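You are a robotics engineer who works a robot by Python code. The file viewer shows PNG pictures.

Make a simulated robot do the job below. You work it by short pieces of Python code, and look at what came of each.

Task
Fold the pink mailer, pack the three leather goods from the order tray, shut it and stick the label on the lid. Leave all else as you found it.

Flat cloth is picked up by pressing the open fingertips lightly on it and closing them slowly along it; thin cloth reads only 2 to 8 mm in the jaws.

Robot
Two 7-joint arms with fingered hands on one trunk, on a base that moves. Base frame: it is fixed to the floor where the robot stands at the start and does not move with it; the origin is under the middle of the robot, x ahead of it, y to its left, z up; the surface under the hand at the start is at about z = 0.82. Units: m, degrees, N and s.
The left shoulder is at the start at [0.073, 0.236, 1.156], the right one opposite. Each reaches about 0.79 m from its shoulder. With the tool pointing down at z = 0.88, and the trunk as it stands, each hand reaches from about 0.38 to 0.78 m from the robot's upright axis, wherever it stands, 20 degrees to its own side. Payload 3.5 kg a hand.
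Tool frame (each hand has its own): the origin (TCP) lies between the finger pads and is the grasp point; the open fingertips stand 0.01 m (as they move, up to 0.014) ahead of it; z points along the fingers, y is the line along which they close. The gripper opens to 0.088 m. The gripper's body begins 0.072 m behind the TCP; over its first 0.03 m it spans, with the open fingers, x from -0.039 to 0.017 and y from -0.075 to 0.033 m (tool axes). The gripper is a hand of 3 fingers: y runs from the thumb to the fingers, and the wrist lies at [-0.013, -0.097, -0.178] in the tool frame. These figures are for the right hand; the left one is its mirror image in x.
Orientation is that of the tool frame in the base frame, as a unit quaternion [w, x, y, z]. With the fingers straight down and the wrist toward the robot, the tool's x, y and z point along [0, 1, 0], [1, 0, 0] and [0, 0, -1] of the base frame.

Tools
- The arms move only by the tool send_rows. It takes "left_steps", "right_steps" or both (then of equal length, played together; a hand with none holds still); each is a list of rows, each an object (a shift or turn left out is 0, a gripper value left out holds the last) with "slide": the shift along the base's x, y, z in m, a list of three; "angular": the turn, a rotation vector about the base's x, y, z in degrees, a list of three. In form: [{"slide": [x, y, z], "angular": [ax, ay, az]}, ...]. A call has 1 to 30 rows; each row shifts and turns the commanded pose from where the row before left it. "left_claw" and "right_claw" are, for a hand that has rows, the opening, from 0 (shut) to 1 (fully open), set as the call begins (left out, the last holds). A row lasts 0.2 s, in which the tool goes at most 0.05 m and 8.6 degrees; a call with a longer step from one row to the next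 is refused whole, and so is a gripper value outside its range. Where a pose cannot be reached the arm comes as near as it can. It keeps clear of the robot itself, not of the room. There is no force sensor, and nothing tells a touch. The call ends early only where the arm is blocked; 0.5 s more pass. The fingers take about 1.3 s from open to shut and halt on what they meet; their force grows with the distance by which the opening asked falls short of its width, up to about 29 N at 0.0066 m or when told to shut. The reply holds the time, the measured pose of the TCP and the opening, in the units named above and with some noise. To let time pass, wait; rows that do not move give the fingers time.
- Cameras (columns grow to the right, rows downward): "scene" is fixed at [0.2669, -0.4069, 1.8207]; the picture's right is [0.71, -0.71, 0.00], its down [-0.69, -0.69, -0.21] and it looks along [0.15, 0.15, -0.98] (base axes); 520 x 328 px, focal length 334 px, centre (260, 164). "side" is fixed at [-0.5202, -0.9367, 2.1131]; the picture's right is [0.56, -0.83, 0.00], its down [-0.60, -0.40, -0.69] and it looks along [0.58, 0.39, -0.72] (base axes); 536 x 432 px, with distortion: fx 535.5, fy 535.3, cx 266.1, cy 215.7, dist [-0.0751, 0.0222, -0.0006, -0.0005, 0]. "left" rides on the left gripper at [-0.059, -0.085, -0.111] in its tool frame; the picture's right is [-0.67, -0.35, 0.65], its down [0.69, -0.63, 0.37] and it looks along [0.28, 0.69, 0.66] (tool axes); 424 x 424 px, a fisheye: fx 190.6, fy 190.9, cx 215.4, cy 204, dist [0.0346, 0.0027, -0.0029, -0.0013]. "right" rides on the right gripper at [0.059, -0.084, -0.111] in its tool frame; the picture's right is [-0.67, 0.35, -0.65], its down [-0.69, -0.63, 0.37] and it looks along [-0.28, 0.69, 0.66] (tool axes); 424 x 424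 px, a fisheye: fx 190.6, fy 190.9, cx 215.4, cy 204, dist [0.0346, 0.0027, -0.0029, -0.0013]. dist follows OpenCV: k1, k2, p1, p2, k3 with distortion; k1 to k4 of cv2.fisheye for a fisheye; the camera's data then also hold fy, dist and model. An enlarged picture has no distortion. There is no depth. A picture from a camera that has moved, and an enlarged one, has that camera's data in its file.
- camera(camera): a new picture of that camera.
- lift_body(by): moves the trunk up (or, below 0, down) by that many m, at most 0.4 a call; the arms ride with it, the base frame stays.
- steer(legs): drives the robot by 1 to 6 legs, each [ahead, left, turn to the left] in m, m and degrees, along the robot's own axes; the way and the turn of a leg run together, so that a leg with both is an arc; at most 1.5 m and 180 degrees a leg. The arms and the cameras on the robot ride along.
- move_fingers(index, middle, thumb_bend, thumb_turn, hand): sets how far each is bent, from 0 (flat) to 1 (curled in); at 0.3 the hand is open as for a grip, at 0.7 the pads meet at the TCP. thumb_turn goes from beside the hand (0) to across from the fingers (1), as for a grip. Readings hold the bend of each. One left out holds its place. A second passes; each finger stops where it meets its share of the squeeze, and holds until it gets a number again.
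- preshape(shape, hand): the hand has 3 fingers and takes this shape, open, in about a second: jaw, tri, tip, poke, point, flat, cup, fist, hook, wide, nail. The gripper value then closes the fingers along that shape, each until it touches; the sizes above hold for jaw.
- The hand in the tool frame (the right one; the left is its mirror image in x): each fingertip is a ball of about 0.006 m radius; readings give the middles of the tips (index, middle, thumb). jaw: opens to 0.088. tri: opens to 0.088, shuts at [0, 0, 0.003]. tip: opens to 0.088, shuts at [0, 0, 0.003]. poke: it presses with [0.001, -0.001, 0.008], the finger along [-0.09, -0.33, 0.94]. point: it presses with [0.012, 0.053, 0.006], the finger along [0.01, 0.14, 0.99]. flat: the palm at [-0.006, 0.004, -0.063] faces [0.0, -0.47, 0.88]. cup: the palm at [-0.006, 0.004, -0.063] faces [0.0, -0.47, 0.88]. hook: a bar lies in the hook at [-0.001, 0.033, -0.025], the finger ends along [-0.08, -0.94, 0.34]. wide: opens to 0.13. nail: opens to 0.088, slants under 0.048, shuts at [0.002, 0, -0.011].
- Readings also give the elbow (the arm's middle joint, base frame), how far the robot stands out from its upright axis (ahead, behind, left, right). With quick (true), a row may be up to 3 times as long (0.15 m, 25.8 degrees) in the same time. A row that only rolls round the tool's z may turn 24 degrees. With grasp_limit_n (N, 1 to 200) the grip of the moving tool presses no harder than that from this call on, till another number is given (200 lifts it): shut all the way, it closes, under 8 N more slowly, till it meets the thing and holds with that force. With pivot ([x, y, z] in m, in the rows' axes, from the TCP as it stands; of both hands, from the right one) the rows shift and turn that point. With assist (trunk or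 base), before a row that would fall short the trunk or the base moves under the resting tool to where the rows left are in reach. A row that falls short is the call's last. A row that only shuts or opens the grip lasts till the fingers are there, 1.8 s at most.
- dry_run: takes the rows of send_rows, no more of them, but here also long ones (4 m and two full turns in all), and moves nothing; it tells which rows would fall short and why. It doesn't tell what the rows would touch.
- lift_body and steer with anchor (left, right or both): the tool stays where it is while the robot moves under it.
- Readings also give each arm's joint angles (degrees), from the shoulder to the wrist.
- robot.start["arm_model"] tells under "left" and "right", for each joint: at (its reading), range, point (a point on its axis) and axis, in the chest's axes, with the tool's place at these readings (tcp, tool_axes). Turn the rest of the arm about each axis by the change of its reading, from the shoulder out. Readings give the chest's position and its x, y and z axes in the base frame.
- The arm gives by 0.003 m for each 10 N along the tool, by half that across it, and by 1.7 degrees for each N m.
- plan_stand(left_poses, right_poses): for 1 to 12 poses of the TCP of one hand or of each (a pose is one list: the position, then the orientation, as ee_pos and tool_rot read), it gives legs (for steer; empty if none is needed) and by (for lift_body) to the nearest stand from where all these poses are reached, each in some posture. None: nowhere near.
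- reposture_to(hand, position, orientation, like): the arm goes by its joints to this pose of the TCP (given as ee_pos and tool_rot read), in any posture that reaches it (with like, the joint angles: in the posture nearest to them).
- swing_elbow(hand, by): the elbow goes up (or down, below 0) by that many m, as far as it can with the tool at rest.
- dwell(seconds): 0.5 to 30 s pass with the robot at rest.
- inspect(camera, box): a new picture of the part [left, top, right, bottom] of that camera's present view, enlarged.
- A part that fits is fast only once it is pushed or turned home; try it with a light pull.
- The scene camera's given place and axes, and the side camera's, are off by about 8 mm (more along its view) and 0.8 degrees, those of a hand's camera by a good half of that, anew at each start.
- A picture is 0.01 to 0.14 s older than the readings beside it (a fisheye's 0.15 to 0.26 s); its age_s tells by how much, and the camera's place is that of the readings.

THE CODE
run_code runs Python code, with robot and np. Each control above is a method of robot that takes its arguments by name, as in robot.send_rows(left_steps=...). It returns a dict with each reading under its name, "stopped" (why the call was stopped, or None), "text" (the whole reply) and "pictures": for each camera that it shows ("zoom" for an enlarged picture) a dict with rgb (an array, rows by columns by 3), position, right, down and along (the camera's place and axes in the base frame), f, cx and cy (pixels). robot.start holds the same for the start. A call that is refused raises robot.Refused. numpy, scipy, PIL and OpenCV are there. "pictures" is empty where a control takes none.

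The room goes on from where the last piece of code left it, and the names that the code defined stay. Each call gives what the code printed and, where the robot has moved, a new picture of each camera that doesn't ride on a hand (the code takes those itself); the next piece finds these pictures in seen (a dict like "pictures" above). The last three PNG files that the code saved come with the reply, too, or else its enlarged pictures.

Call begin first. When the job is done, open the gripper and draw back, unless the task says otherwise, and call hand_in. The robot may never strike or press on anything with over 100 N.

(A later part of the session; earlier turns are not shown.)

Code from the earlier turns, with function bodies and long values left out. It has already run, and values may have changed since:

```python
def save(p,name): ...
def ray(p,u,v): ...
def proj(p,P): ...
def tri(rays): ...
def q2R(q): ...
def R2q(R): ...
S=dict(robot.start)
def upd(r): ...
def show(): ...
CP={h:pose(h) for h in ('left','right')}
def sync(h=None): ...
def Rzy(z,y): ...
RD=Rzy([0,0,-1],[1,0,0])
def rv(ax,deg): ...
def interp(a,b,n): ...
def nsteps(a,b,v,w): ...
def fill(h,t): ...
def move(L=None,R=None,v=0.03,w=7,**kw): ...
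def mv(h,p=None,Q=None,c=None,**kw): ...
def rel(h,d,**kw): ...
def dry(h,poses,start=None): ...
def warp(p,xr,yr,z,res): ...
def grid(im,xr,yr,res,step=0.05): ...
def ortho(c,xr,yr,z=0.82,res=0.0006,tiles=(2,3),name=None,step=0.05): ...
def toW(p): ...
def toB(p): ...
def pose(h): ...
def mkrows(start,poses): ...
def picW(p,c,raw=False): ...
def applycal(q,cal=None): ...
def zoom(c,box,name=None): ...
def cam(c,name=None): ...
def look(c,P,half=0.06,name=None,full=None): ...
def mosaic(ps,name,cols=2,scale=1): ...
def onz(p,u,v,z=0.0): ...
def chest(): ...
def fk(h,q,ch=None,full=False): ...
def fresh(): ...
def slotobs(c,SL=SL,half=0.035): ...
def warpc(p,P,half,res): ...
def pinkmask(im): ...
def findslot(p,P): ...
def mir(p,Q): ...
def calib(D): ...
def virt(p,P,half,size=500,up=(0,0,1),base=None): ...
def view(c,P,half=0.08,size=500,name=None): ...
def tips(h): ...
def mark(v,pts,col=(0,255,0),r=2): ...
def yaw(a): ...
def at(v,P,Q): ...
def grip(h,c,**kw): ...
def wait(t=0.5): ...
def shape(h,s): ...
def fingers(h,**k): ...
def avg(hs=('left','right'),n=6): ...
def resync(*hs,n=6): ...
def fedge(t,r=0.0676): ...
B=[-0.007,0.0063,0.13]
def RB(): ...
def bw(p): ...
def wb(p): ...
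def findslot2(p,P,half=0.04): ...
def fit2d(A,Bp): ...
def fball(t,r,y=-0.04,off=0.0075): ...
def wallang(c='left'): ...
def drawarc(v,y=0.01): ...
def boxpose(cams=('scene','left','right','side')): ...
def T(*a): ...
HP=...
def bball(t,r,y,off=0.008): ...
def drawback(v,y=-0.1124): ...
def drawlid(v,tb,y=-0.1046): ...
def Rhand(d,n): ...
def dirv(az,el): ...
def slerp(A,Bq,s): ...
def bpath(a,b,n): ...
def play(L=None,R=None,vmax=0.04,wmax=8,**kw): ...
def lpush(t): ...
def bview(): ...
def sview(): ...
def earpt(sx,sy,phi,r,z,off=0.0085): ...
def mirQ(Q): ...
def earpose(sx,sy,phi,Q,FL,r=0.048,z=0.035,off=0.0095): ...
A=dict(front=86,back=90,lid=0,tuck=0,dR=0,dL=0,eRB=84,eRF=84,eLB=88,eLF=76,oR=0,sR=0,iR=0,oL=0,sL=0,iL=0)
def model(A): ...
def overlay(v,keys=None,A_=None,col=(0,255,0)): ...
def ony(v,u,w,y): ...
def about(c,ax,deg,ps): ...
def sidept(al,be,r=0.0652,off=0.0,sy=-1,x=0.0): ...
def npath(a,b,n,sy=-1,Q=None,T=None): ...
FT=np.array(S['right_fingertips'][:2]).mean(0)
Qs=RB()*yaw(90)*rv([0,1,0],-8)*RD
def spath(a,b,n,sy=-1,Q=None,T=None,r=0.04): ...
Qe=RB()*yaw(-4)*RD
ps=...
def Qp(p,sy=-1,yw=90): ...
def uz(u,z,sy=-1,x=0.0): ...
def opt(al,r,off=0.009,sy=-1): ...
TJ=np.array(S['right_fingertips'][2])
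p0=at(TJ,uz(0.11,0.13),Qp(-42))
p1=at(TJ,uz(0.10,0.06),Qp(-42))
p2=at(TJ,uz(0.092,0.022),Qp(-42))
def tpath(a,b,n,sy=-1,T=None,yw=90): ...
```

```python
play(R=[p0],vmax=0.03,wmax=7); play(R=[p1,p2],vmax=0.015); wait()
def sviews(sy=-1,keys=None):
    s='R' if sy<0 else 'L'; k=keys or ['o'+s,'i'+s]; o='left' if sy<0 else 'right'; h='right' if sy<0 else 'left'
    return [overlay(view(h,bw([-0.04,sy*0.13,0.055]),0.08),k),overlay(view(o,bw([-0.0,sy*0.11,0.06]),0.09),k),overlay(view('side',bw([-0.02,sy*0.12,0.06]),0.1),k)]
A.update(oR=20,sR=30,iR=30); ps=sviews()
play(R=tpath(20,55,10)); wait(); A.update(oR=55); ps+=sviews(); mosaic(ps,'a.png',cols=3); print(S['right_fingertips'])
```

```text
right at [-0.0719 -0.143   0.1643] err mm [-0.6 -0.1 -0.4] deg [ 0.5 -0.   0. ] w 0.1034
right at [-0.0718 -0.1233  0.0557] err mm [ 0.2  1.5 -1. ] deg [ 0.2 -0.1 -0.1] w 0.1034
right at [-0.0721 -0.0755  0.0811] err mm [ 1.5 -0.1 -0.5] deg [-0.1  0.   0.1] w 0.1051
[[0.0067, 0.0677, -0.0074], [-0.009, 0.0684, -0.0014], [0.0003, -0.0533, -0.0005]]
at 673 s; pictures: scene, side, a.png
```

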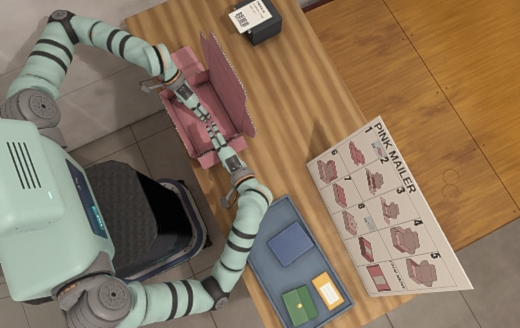

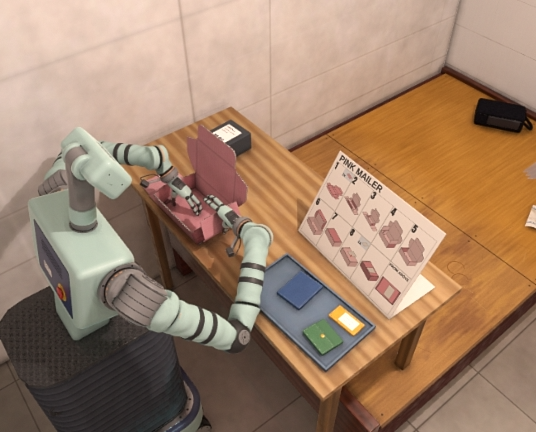

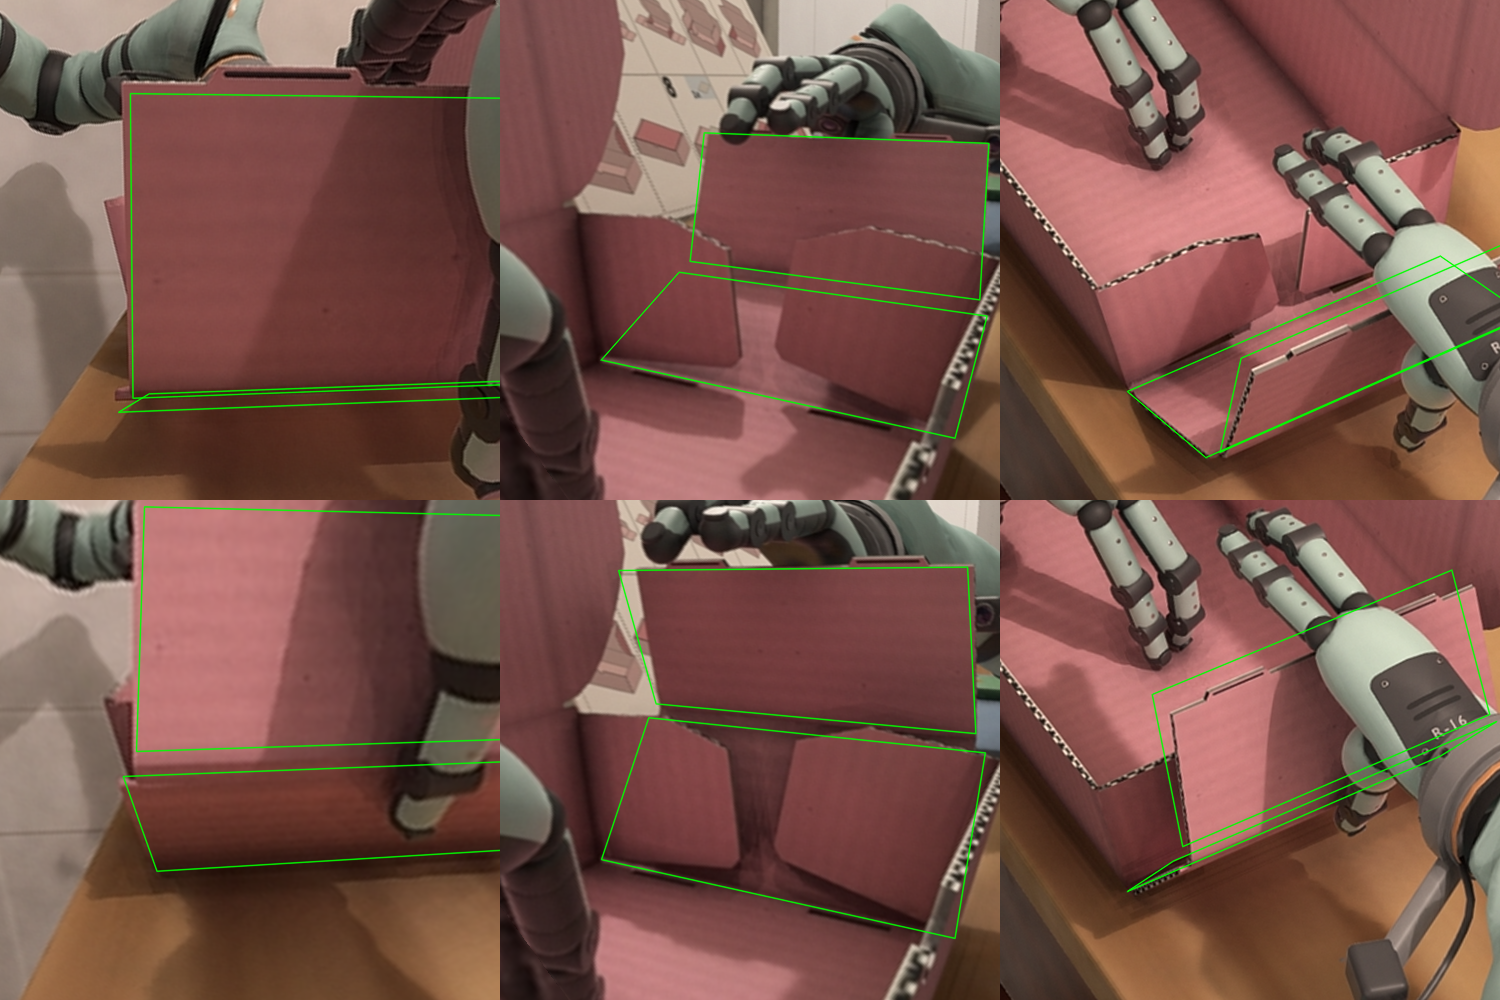

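```python
play(R=tpath(58,92,10)); wait(); A.update(oR=90,sR=28,iR=28); ps=sviews(); ps.append(overlay(view('scene',bw([0,-0.11,0.07]),0.1),['oR','iR'])); mosaic(ps,'a.png',cols=2); print(S['right_fingertips'],wb(tips('right')))
```

```text
right at [-0.0748 -0.0431  0.0995] err mm [-0.2  0.6  0.2] deg [ 0.1 -0.1  0.2] w 0.1058
[[0.0067, 0.0677, -0.0074], [-0.009, 0.0684, -0.0014], [-0.0011, -0.0527, 0.0003]] [[-0.0066 -0.0487  0.1547]
 [ 0.0091 -0.0437  0.1512]
 [ 0.0013 -0.1234  0.06  ]]
at 679 s; pictures: scene, side, a.png
```

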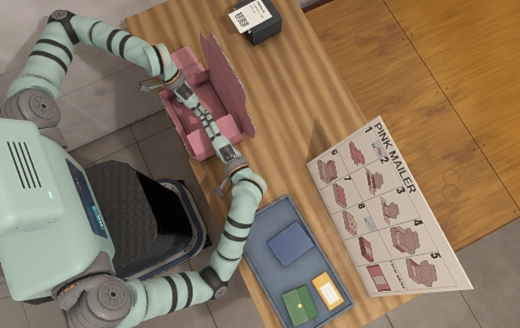

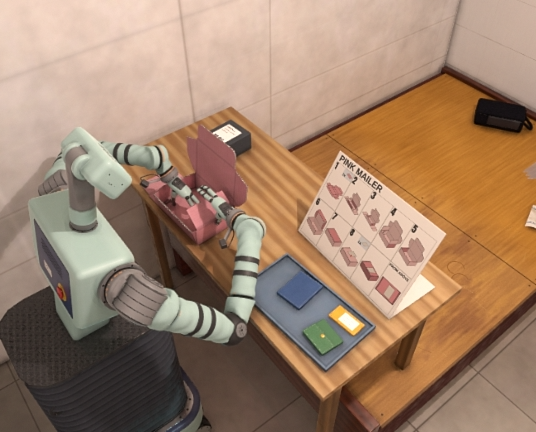

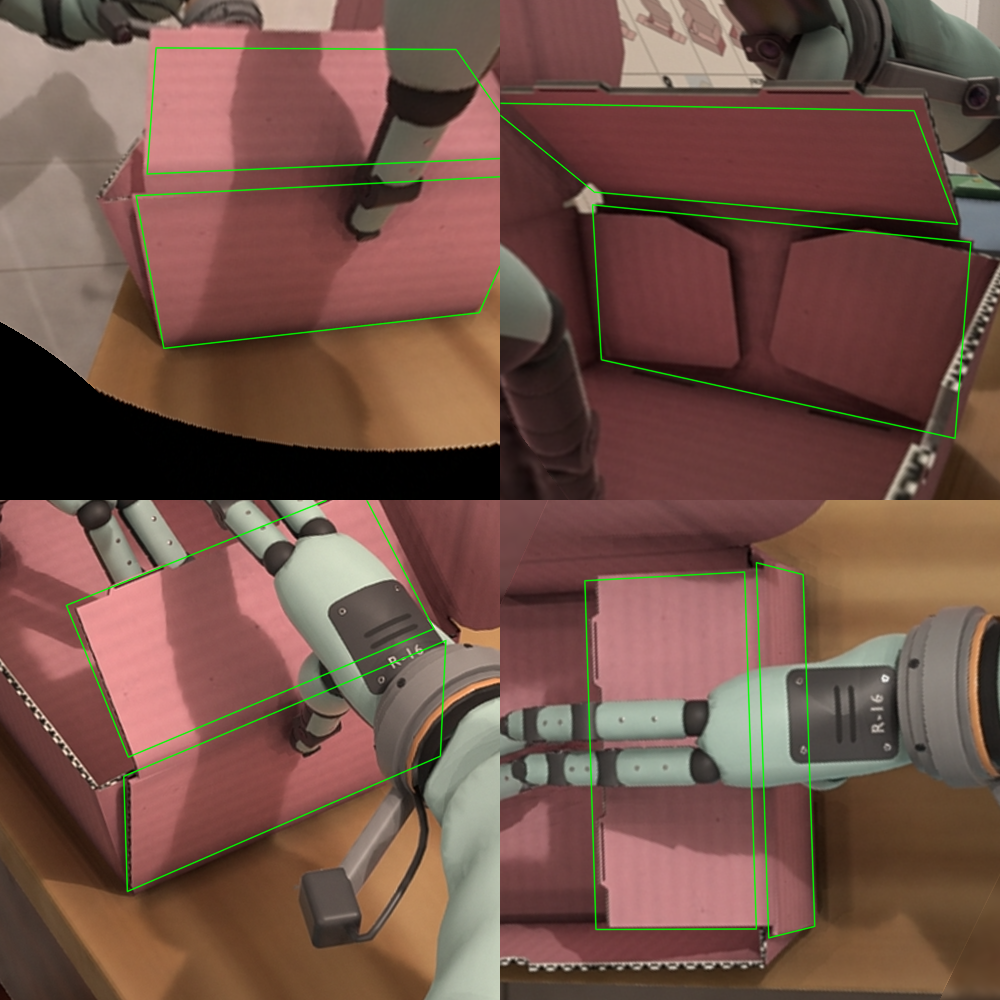

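```python
def jawpose(th,fi,sy=-1,x=0.0,yw=90):
    th=np.array(th);fi=np.array(fi); d=np.linalg.norm(th-fi); el=np.degrees(np.arctan2(fi[1]-th[1],th[0]-fi[0]))
    Q=Qp(-el,sy,yw); m=(th+fi)/2
    return at([0,0,0.0025],uz(m[0],m[1],sy,x),Q),float(np.clip((d-0.0125)/0.0875,0,1))
def rollpt(psi):
    r=np.interp(psi,[-40,0,90],[0.05,0.05,0.046]); s=np.radians(psi)
    fi=np.array([-0.0068,0.071])+r*np.array([-np.cos(s),-np.sin(s)])+0.0085*np.array([-np.sin(s),np.cos(s)])
    return (0.008,np.interp(psi,[-40,0,30,60,90],[0.058,0.052,0.044,0.033,0.026])),fi
def jawstep(h,th,fi,sy,**kw):
    t,c=jawpose(th,fi,sy,**kw); seg=interp(CP[h],t,max(2,nsteps(CP[h],t,0.01,5)))
    play(**({'R':seg,'rc':c} if h=='right' else {'L':seg,'lc':c}),quiet=True); return c
grip('right',1.0); wait(); print(wb(tips('right')))
th,fi=rollpt(-40); f0=np.array([-0.0565,0.1325])
for s in (0.25,0.5,0.75,1.0): jawstep('right',th,f0+(fi-f0)*s,-1)
wait(); print(wb(tips('right'))); ps=sviews()
for psi in (-30,-20,-10,0,10,20,30): c=jawstep('right',*rollpt(psi),-1)
wait(); print(c,wb(tips('right'))); A.update(sR=60,iR=60); ps+=sviews(); mosaic(ps,'a.png',cols=3)
```

```text
[[-0.0056 -0.0547  0.1323]
 [ 0.0087 -0.054   0.1342]
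 [ 0.0002 -0.122   0.0606]]
[[-0.0036 -0.0786  0.1049]
 [ 0.0113 -0.0794  0.1057]
 [ 0.0015 -0.122   0.0596]]
0.5658597607757859 [[-0.005  -0.0627  0.0552]
 [ 0.0096 -0.0624  0.0547]
 [-0.0002 -0.1238  0.0446]]
at 696 s; pictures: scene, side, a.png
```

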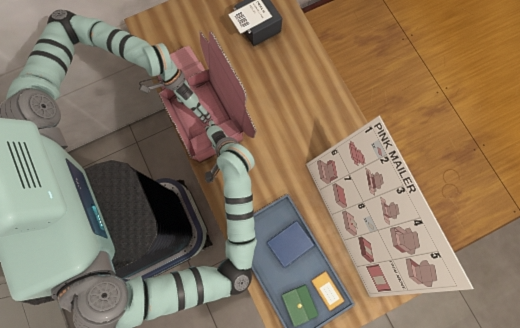

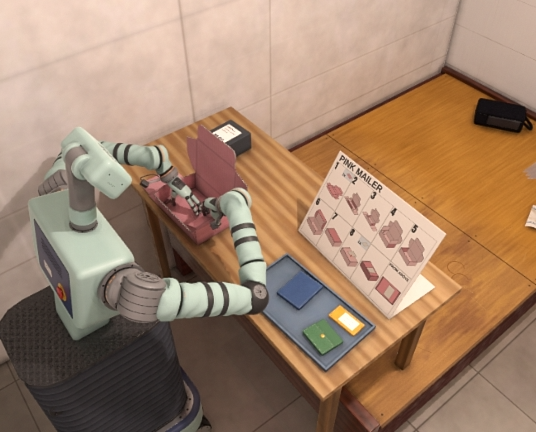

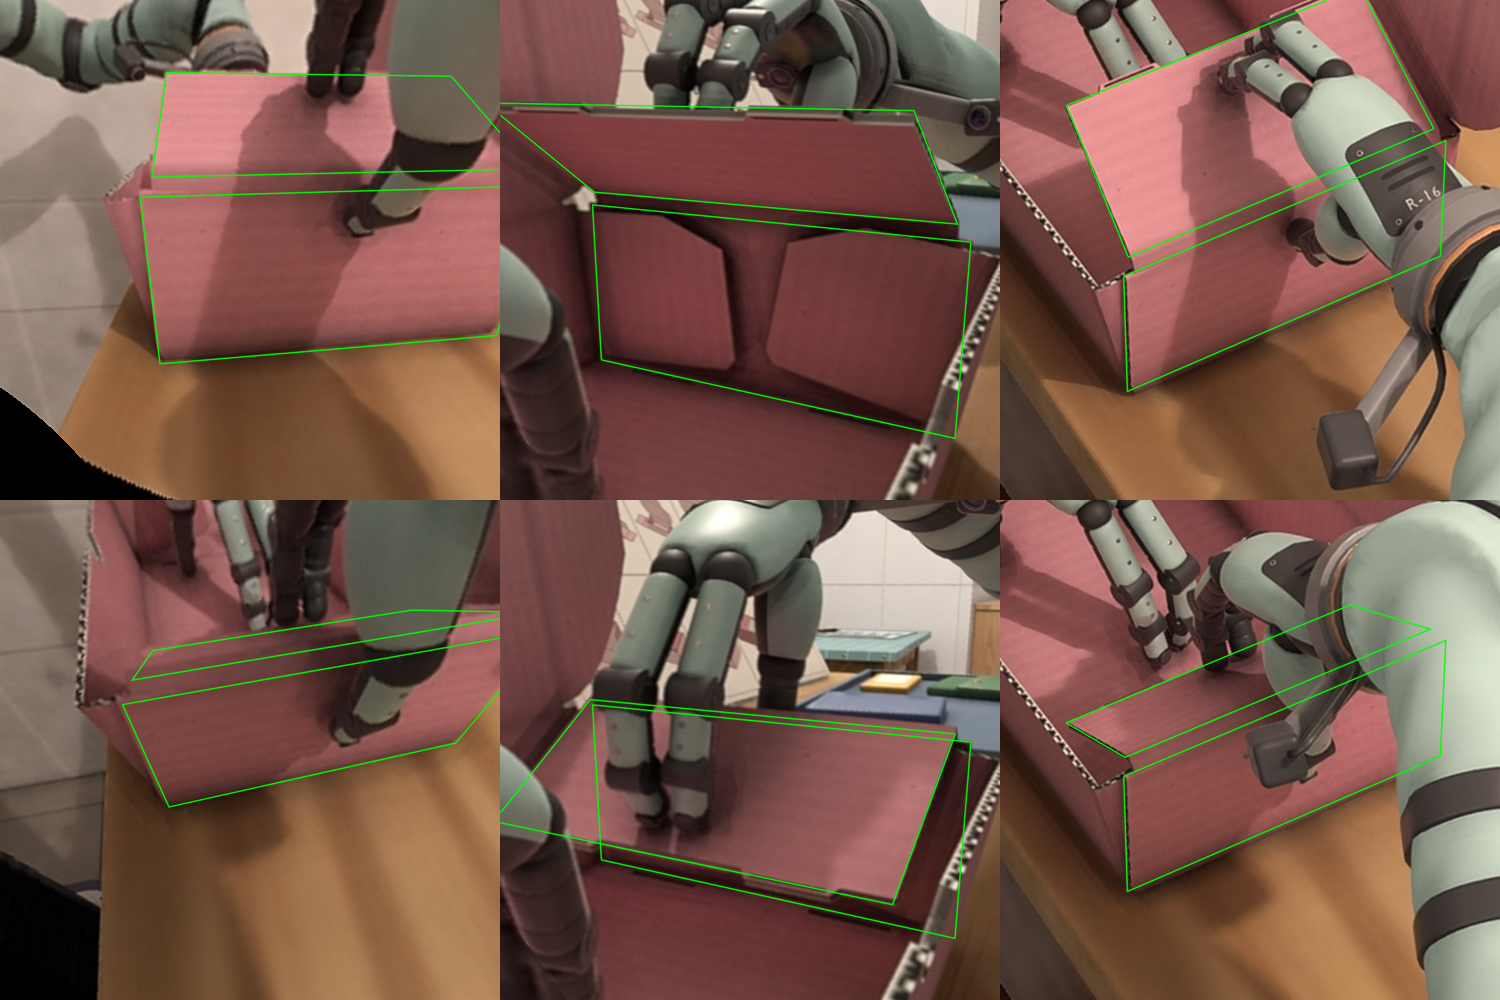

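```python
for psi in (40,50,58,66,75): c=jawstep('right',*rollpt(psi),-1)
wait(); print(c,wb(tips('right'))); A.update(sR=82.5,iR=82.5); ps=sviews(); ps.append(view('left',bw([-0.04,-0.1,0.005]),0.03)); mosaic(ps,'a.png',cols=2)
```

```text
0.2584638148873676 [[-0.0049 -0.0715  0.0396]
 [ 0.0094 -0.0694  0.0412]
 [ 0.0009 -0.1249  0.0409]]
at 704 s; pictures: scene, side, a.png
```

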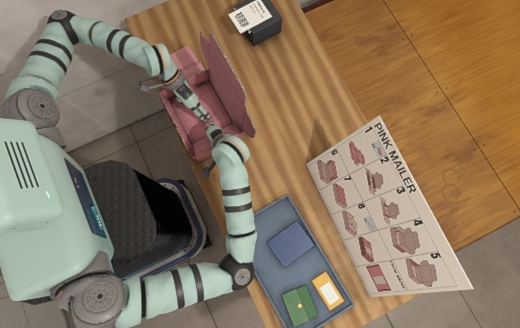

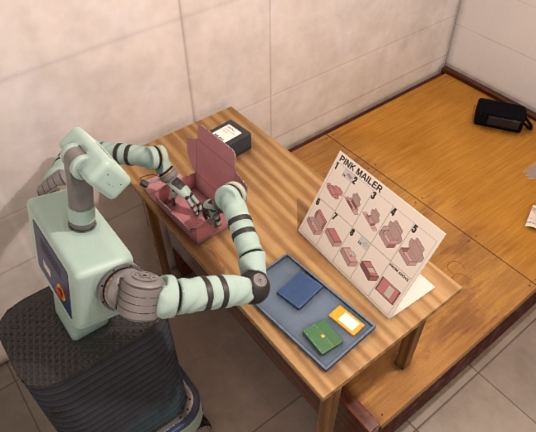

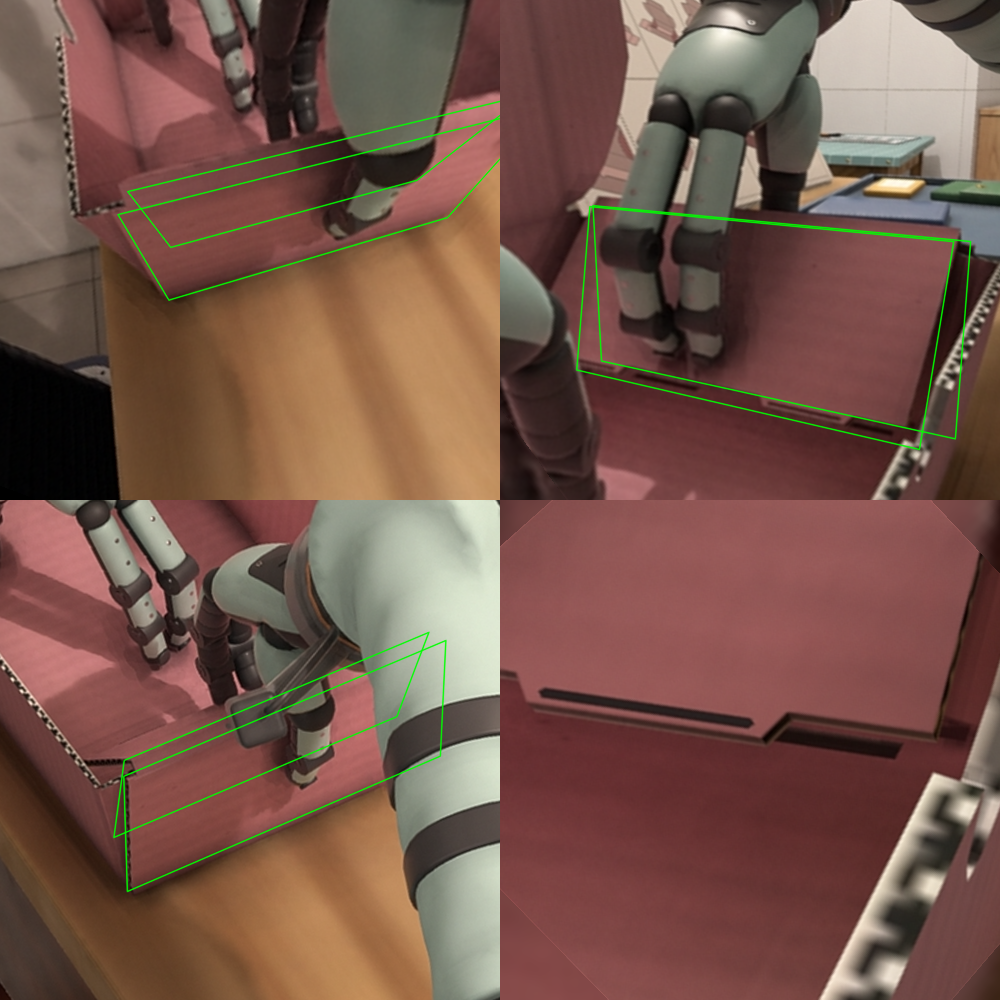

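```python
p,Q=pose('right'); print(wb(p),wb(CP['right'][0]),np.degrees((Q*CP['right'][1].inv()).as_rotvec()),S['right_gripper_width'],S['right_bend'],S['right_fingertips'])
A.update(sR=70,iR=70)
mosaic([view('side',bw([-0.07,-0.1,0.05]),0.04),view('right',bw([-0.07,-0.11,0.06]),0.03),view('scene',bw([-0.06,-0.1,0.06]),0.04),view('scene',bw([0.06,-0.1,0.06]),0.04)],'a.png')
```

```text
[ 0.0007 -0.1002  0.0432] [ 0.     -0.1054  0.0313] [ 2.1739 -0.1745 -0.2841] 0.0427 [0.49, 0.48, 0.54, 1.0] [[0.0057, 0.0287, 0.0035], [-0.0086, 0.0308, 0.002], [-0.0003, -0.0247, 0.0023]]
at 708 s; pictures: a.png
```

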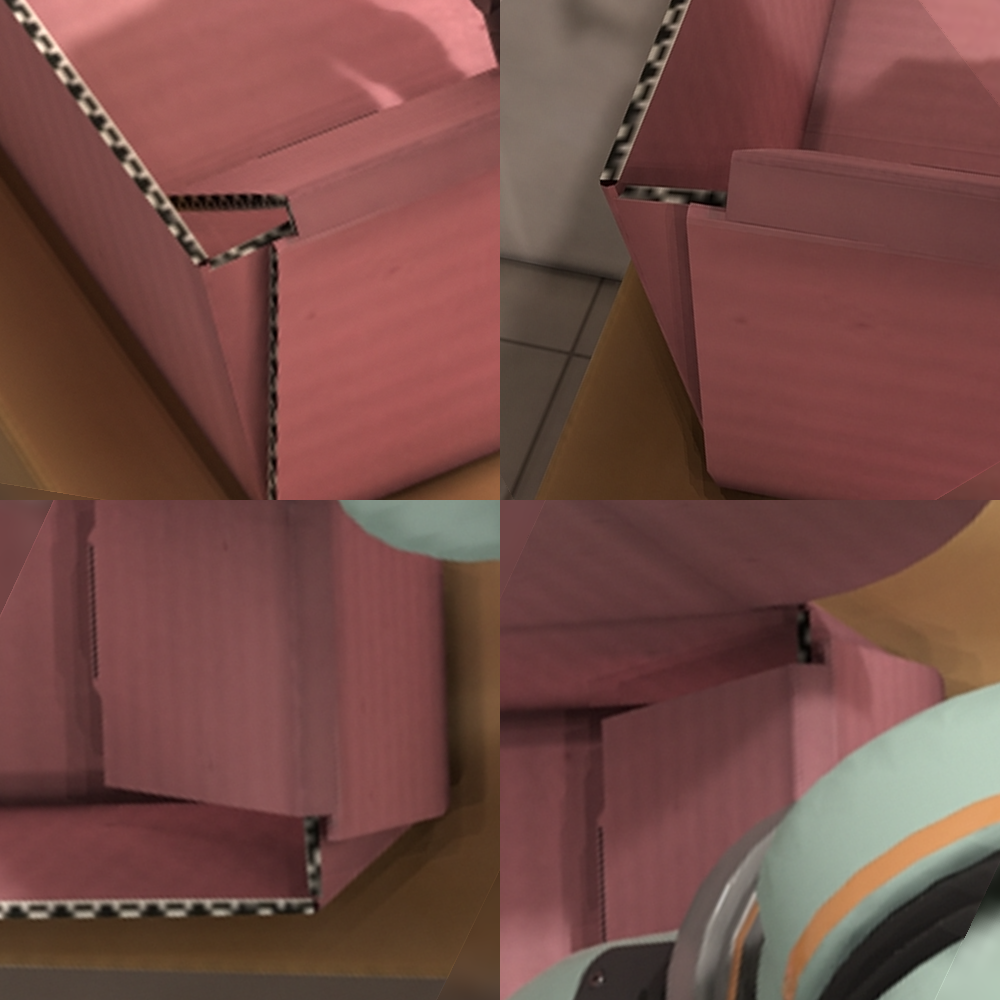

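```python
for psi in (55,40,25,5,-15,-35): c=jawstep('right',*rollpt(psi),-1)
wait(); print(c,wb(tips('right')))
mosaic([view('left',bw([0.04,-0.11,0.035]),0.045),view('left',bw([-0.04,-0.11,0.035]),0.045),view('side',bw([-0.07,-0.1,0.05]),0.04),view('scene',bw([0.05,-0.1,0.06]),0.05)],'a.png')
```

```text
0.667567192212505 [[-0.0045 -0.0701  0.1064]
 [ 0.0082 -0.0691  0.1058]
 [-0.0001 -0.1211  0.0567]]
at 717 s; pictures: scene, side, a.png
```

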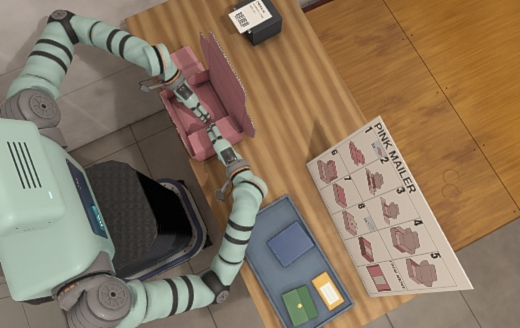

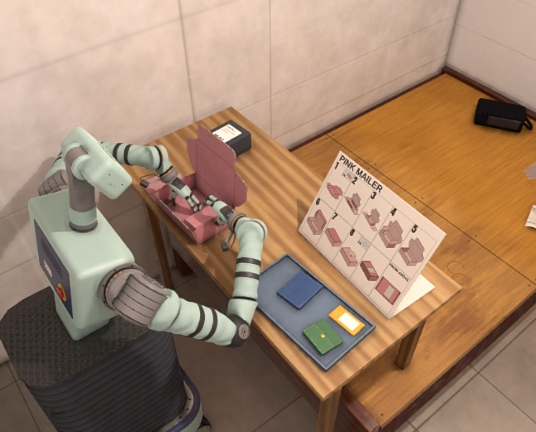

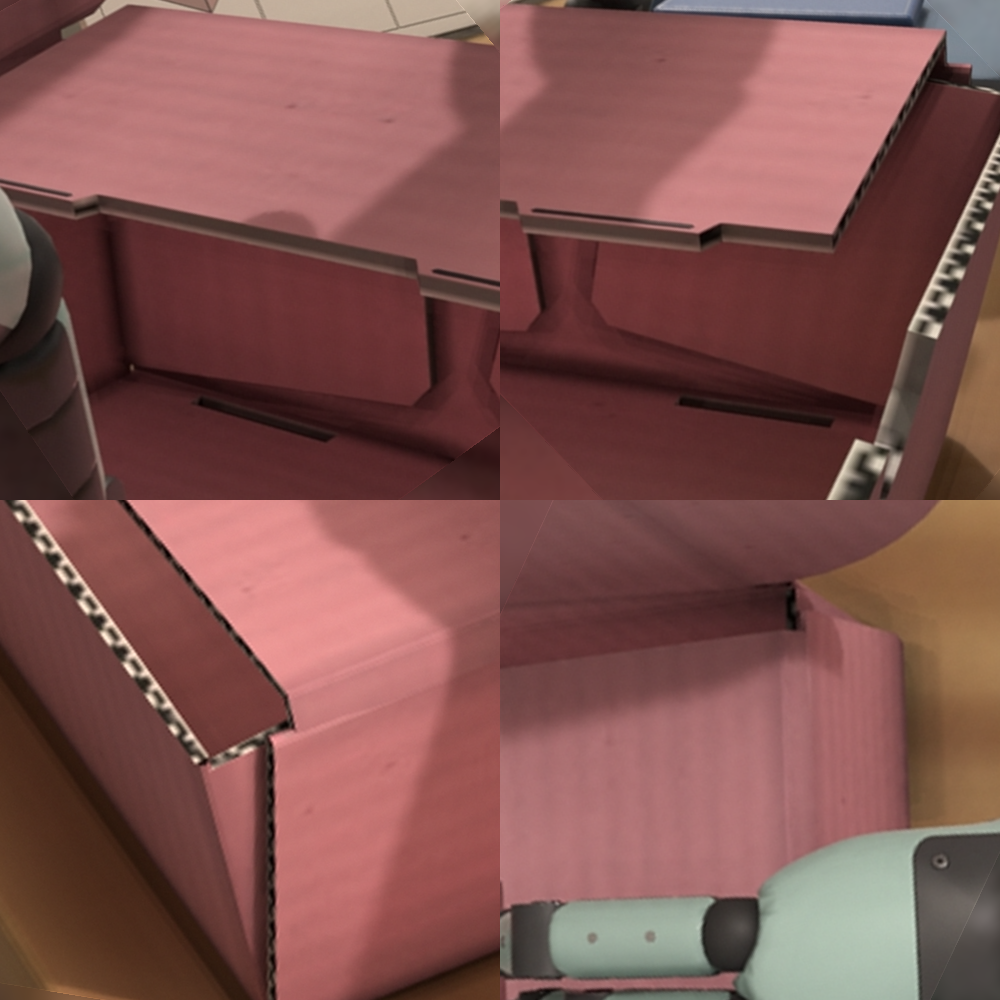

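```python
th,fi=rollpt(-40)
for s in (0.66,0.33,0.0): jawstep('right',th,f0+(fi-f0)*s,-1)
fingers('right',index=0.15,middle=0.17); TJ=np.array(S['right_fingertips'][2])
play(R=tpath(88,42,9)); wait()
rel('left',[0,0,0.02],v=0.008); rel('left',[0,0,0.075]); wait()
grip('left',1.0); wait(); FLm=np.array(S['left_fingertips'][:2]).mean(0); TL=np.array(S['left_fingertips'][2])
Qh=RB()*yaw(-40)*rv([0,1,0],17)*RD
tg=at(FLm,bw([-0.034,0.0,0.009]),Qh); print('thumb would be',wb(tg[0]+Qh.apply(TL)))
up=(tg[0]+[0,0,0.085],Qh); print(dry('left',[up,tg]))
move(L=up); resync('left',n=1); boxpose(('scene','left','side'))
A.update(oR=58,sR=42,iR=42)
mosaic([overlay(view('scene',bw([0,0,0.04]),0.17),['base','front','back','oR','iR']),overlay(view('side',bw([0,0,0.04]),0.17),['base','front','back','oR','iR']),overlay(view('left',bw([-0.02,-0.06,0.03]),0.1),['base','front','back','oR','iR'])],'a.png',cols=3)
```

```text
right bend [0.14, 0.17, 0.09, 1.0] tips [[0.007, 0.0674, -0.0069], [-0.0097, 0.0698, -0.001], [0.0011, -0.0469, 0.0022]]
right at [-0.072  -0.0895  0.0719] err mm [ 0.3  0.5 -0.2] deg [ 0.1  0.1 -0.1] w 0.0957
left at [-0.0951  0.0861  0.0241] err mm [ 0.1  1.9 -0.9] deg [ 0.2 -0.1 -0.1] w 0.0807
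left at [-0.0949  0.0853  0.0998] err mm [ 0.4  1.  -0.2] deg [ 0.2 -0.2 -0.1] w 0.0802
thumb would be [-0.1089  0.0598  0.0392]
every row is in reach
left fingertips at the last pose, as now bent (base frame): [[0.351, -0.023, 0.828], [0.363, -0.015, 0.827], [0.303, 0.06, 0.858]]
left at [-0.1529  0.0719  0.1088] err mm [-2.3  0.5 -1.8] deg [ 0.4 -0.3  0. ] w 0.0802
left resync mm [-2.   0.8 -1.7] sd [0. 0. 0.]
too few [('side', 1)] [array([-0.0395,  0.1081,  0.0027])]
at 736 s; pictures: scene, side, a.png
```

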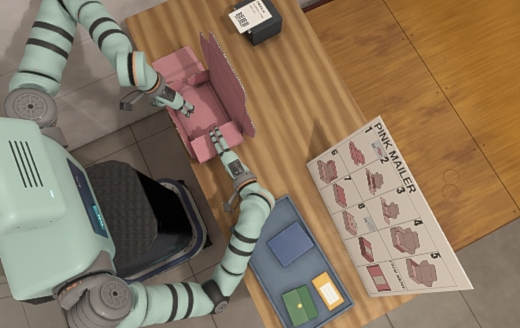

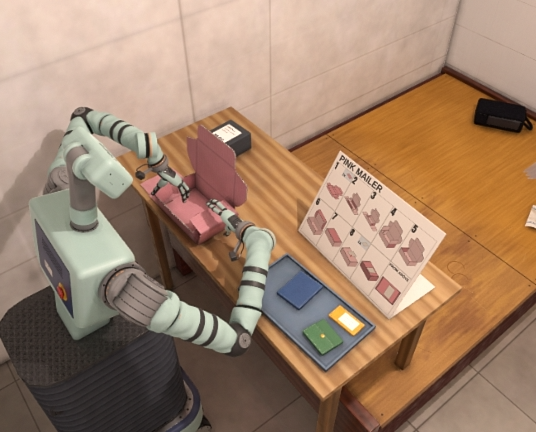

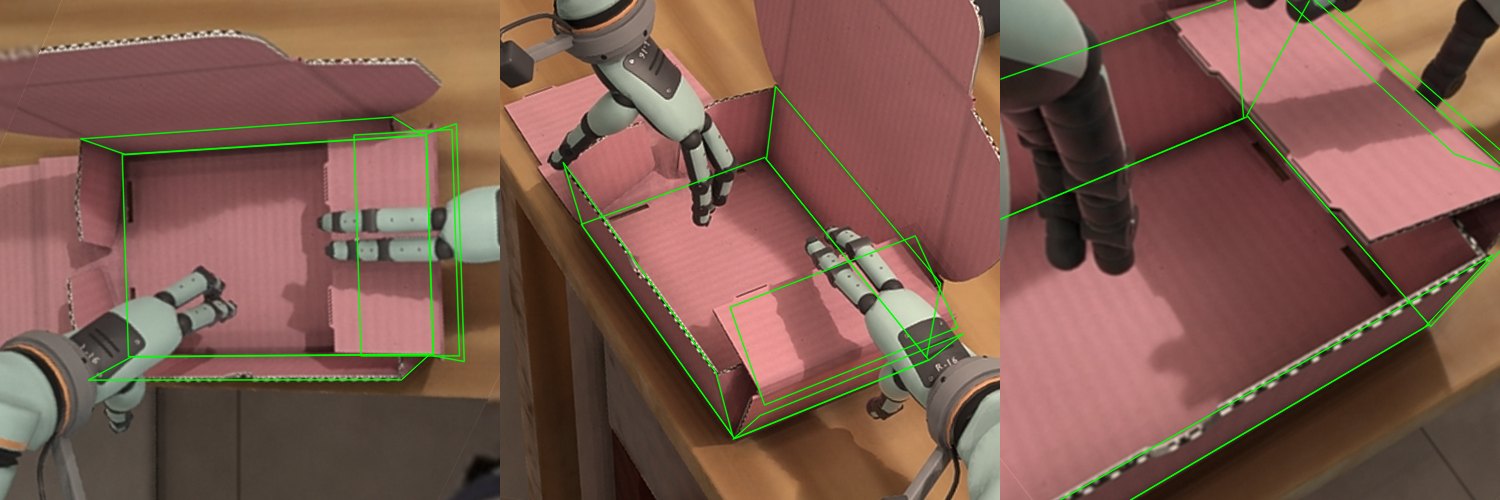

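```python
move(L=(tg[0]+[0,0,0.015],Qh),v=0.02); move(L=(tg[0]+[0,0,-0.005],Qh),v=0.005); wait(); print(wb(tips('left')))
ps=[]
for b in (0.4,0.48,0.54):
    fingers('left',thumb_bend=b); print(wb(tips('left')[2]))
    ps.append(drawarc(view('left',bw([-0.074,-0.04,0.04]),0.05),-0.011))
mosaic(ps,'a.png',cols=3)
```

```text
left at [-0.1497  0.0712  0.0401] err mm [ 0.9 -0.2 -0.5] deg [ 0.   0.4 -0.1] w 0.0802
left at [-0.1484  0.0702  0.0251] err mm [ 2.1 -1.2  4.5] deg [-0.5 -0.8 -0.1] w 0.0778
[[-0.0359 -0.0076  0.0107]
 [-0.029   0.0053  0.0092]
 [-0.108   0.0586  0.0386]]
left bend [0.31, 0.31, 0.44, 0.97] tips [[-0.0049, 0.0506, 0.0016], [0.0094, 0.0482, 0.0039], [-0.0018, -0.04, 0.0024]]
[-0.1011  0.0508  0.035 ]
left bend [0.31, 0.31, 0.51, 0.97] tips [[-0.0049, 0.0506, 0.0016], [0.0094, 0.0482, 0.0039], [-0.003, -0.0319, 0.0026]]
[-0.0959  0.045   0.0326]
left bend [0.31, 0.31, 0.5, 0.98] tips [[-0.0049, 0.0506, 0.0016], [0.0094, 0.0482, 0.0039], [-0.0031, -0.0253, 0.0025]]
[-0.0911  0.0408  0.031 ]
at 746 s; pictures: scene, side, a.png
```

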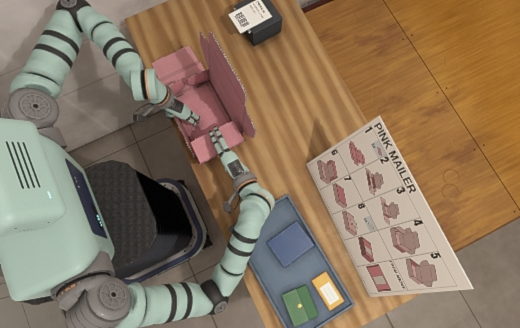

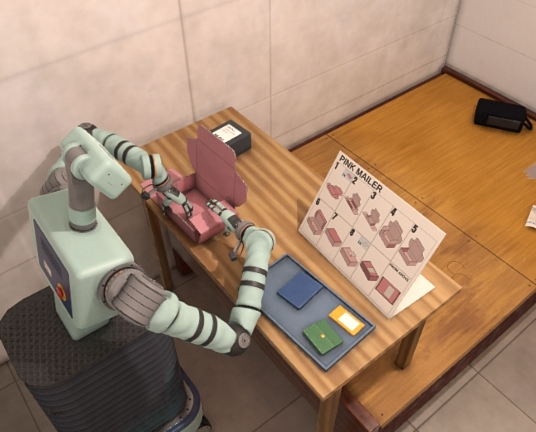

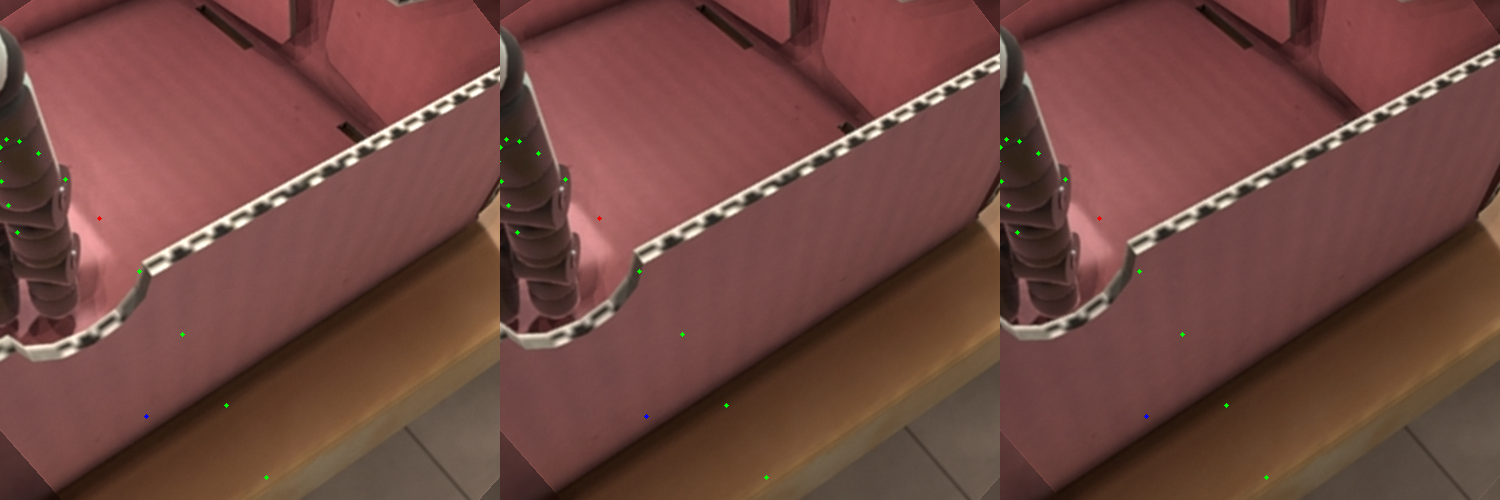

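```python
ps=[]
for b in (0.61,0.67):
    fingers('left',thumb_bend=b); print(wb(tips('left')[2]))
    ps.append(drawarc(view('left',bw([-0.074,-0.04,0.04]),0.05),-0.011))
A.update(front=89,oR=68,sR=48,iR=48)
ps.append(overlay(view('side',bw([-0.05,-0.08,0.04]),0.08),['base','front','oR','iR']))
mosaic(ps,'a.png',cols=3)
```

```text
left bend [0.31, 0.31, 0.52, 0.99] tips [[-0.0049, 0.0506, 0.0016], [0.0096, 0.0493, 0.0045], [-0.0039, -0.0108, 0.0015]]
[-0.0801  0.0306  0.0279]
left bend [0.31, 0.31, 0.66, 0.99] tips [[-0.0049, 0.0506, 0.0016], [0.0096, 0.0493, 0.0045], [-0.0019, -0.0181, 0.0036]]
[-0.0843  0.0368  0.028 ]
at 749 s; pictures: scene, side, a.png
```

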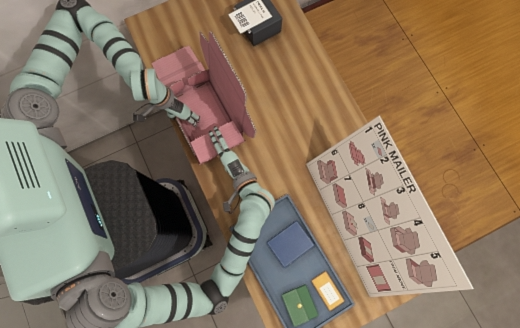

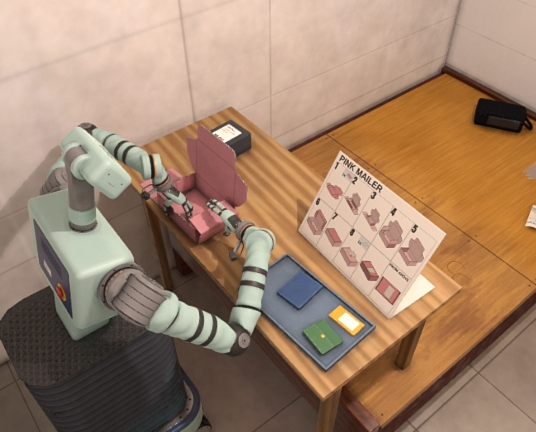

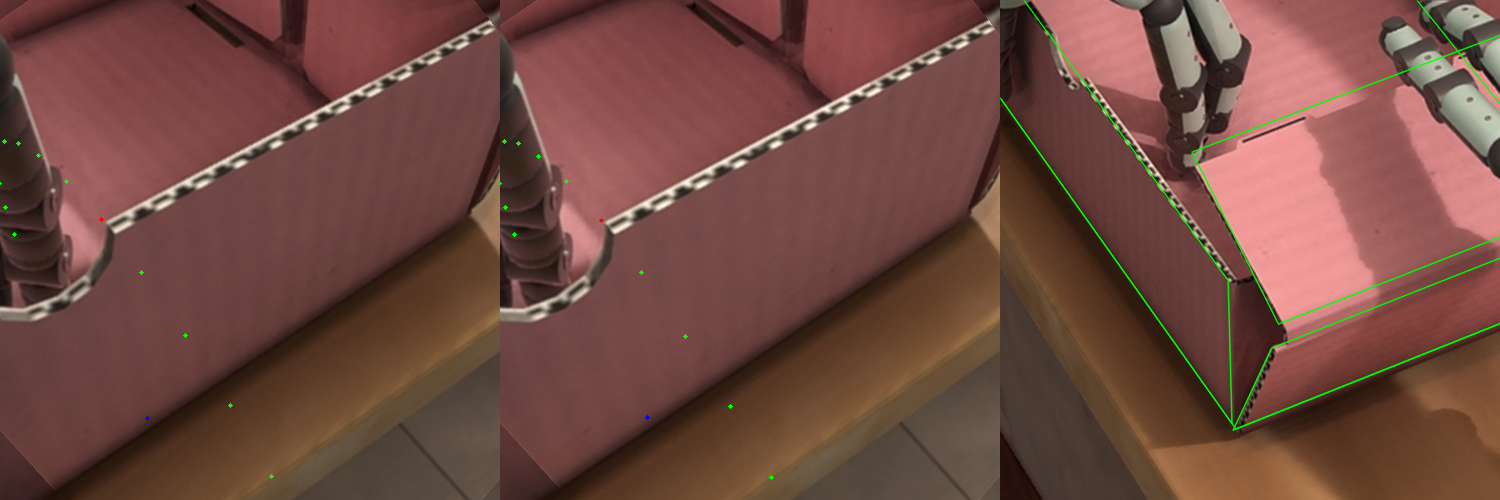

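```python
B[0]+=0.001
grip('right',1.0,grasp_limit_n=12); wait(); TJ=np.array(S['right_fingertips'][2]); print(TJ)
play(R=[at(TJ,opt(al,r,off=0.0085),Qp(-45)) for al,r in [(50,0.052),(58,0.045),(66,0.04),(74,0.037),(82,0.035),(89,0.034)]]); wait()
print(wb(tips('right')))
def rollpt(psi):
    r=np.interp(psi,[-10,30,90],[0.044,0.047,0.05]); s=np.radians(psi)
    fi=np.array([-0.0062,0.0715])+r*np.array([-np.cos(s),-np.sin(s)])+0.008*np.array([-np.sin(s),np.cos(s)])
    return (0.0085,np.interp(psi,[-10,40,90],[0.036,0.034,0.028])),fi
def rollto(h,sy,psis,tol=0.005,**kw):
    for psi in psis:
        th,fi=rollpt(psi); c=jawstep(h,th,fi,sy,**kw); wait()
        t=wb(tips(h)); f=t[:2].mean(0); ef=np.array([sy*f[1]-0.115,f[2]])-fi; et=np.array([sy*t[2,1]-0.115,t[2,2]])-th
        e=pose(h)[0]-CP[h][0]
        print(psi,'claw',round(c,2),'finger err',(ef*1000).round(1),'thumb err',(et*1000).round(1),'tcp err',(e*1000).round(1))
        if np.linalg.norm(ef)>tol+0.002 or np.linalg.norm(e)>tol: print('resists'); return False
    return True
th,fi=rollpt(-8); f1=np.array([-0.0622,0.1067])
for s in (0.33,0.66): jawstep('right',th,f1+(fi-f1)*s,-1)
rollto('right',-1,[-8,5,18,30,40,48,55,62])
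A.update(oR=90,sR=76,iR=76); mosaic(sviews()+[view('side',bw([-0.07,-0.1,0.05]),0.04)],'a.png')
```

```text
[-0.0001 -0.0495  0.0013]
right at [-0.0735 -0.044   0.0733] err mm [0.6 0.7 0.8] deg [-0.1 -0.  -0.3] w 0.0865
[[-0.0047 -0.0529  0.1071]
 [ 0.0092 -0.0515  0.105 ]
 [ 0.0005 -0.1247  0.0365]]
-8 claw 0.72 finger err [-4.4  0.9] thumb err [-2.1 -1.9] tcp err [1.4 1.1 0.2]
5 claw 0.69 finger err [-3.3 -1.7] thumb err [-1.5 -2.2] tcp err [ 1.5  1.  -1.3]
18 claw 0.63 finger err [ 1.3 -2.2] thumb err [-1.2  0.3] tcp err [ 1.2  0.2 -0.2]
30 claw 0.58 finger err [ 2.2 -0.6] thumb err [-1.7  1.8] tcp err [1.1 0.6 0.5]
40 claw 0.52 finger err [-1.3  0.6] thumb err [-1.7 -0.3] tcp err [0.  1.4 0.7]
48 claw 0.47 finger err [ 0.9 -0.8] thumb err [-1.   0.6] tcp err [ 2.3  0.5 -0.4]
55 claw 0.42 finger err [0.3 0.5] thumb err [-1.5 -0.2] tcp err [0.2 1.3 0.4]
62 claw 0.37 finger err [-0.   0.1] thumb err [-1.8 -0.7] tcp err [0.3 1.2 0.1]
at 767 s; pictures: scene, side, a.png
```

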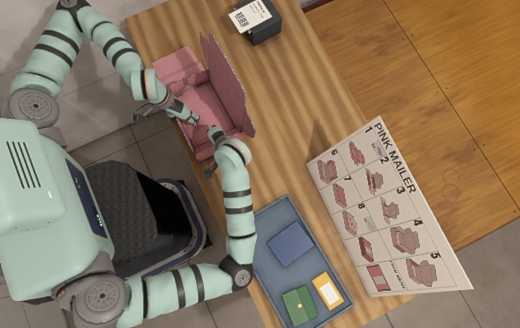

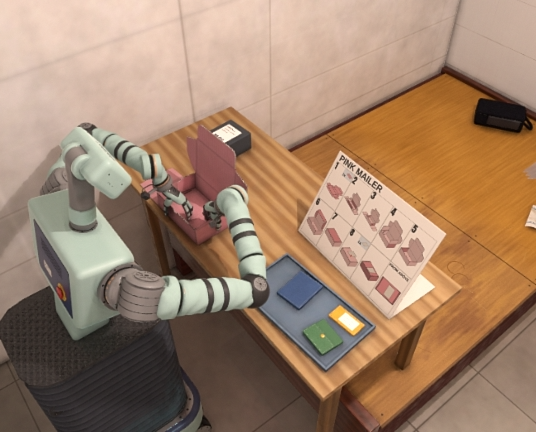

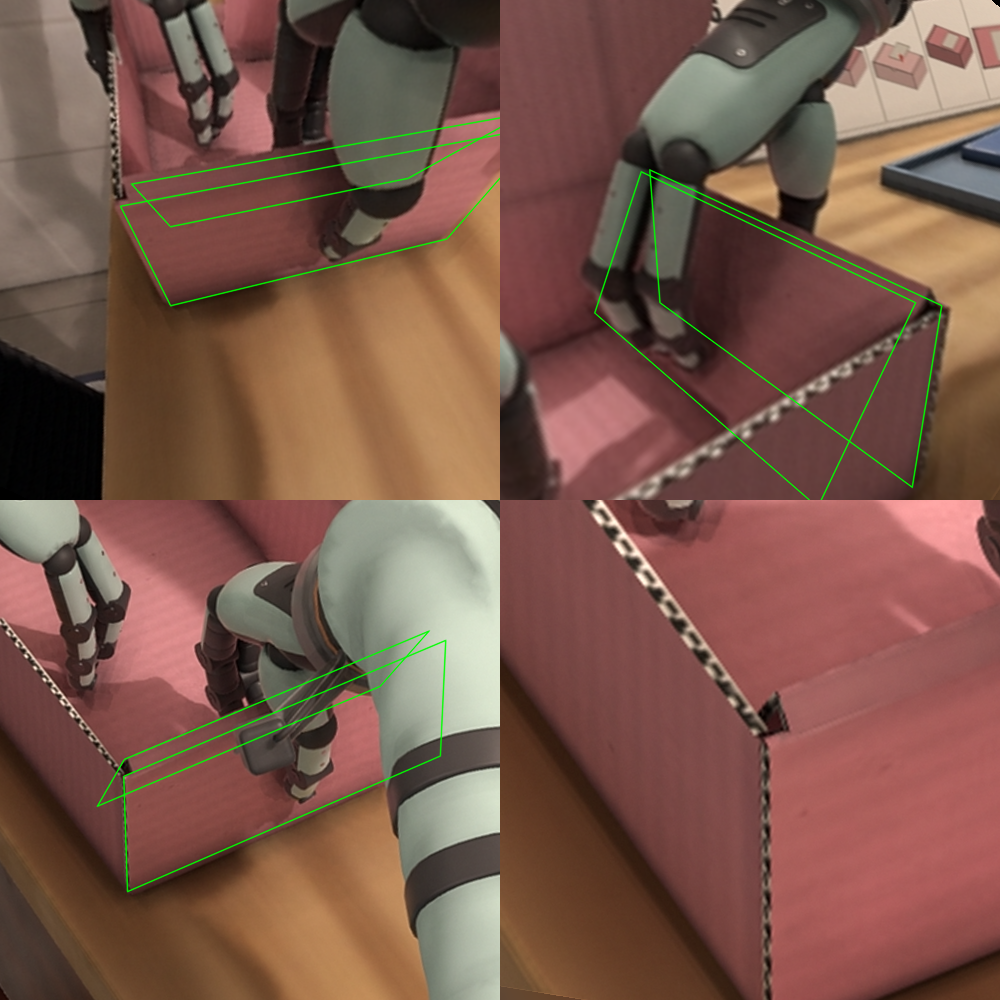

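```python
rollto('right',-1,[68,74,79,84,88,92])
A.update(oR=90,sR=90,iR=90); mosaic([view('left',bw([0.035,-0.105,0.01]),0.035),view('left',bw([0.0,-0.105,0.035]),0.08),view('side',bw([-0.07,-0.11,0.06]),0.03),view('right',bw([-0.06,-0.11,0.06]),0.03)],'a.png'); print(S['right_gripper_width'])
```

```text
68 claw 0.32 finger err [ 0.4 -0.5] thumb err [-0.7  0.1] tcp err [ 1.7  0.5 -0.5]
74 claw 0.27 finger err [-0.6  0. ] thumb err [-1.7  0.3] tcp err [1.  1.2 0.2]
79 claw 0.23 finger err [-0.8 -1.1] thumb err [-1.2  0. ] tcp err [ 0.4  1.7 -0.2]
84 claw 0.18 finger err [1.5 0.4] thumb err [-2.1 -0.2] tcp err [ 0.8  0.7 -0.1]
88 claw 0.15 finger err [ 0.3 -0.9] thumb err [-3.3 -1.3] tcp err [ 0.8  1.1 -1. ]
92 claw 0.11 finger err [-0.8  0.6] thumb err [-3.9 -0.5] tcp err [ 1.6  1.8 -0. ]
0.0123
at 775 s; pictures: scene, side, a.png
```

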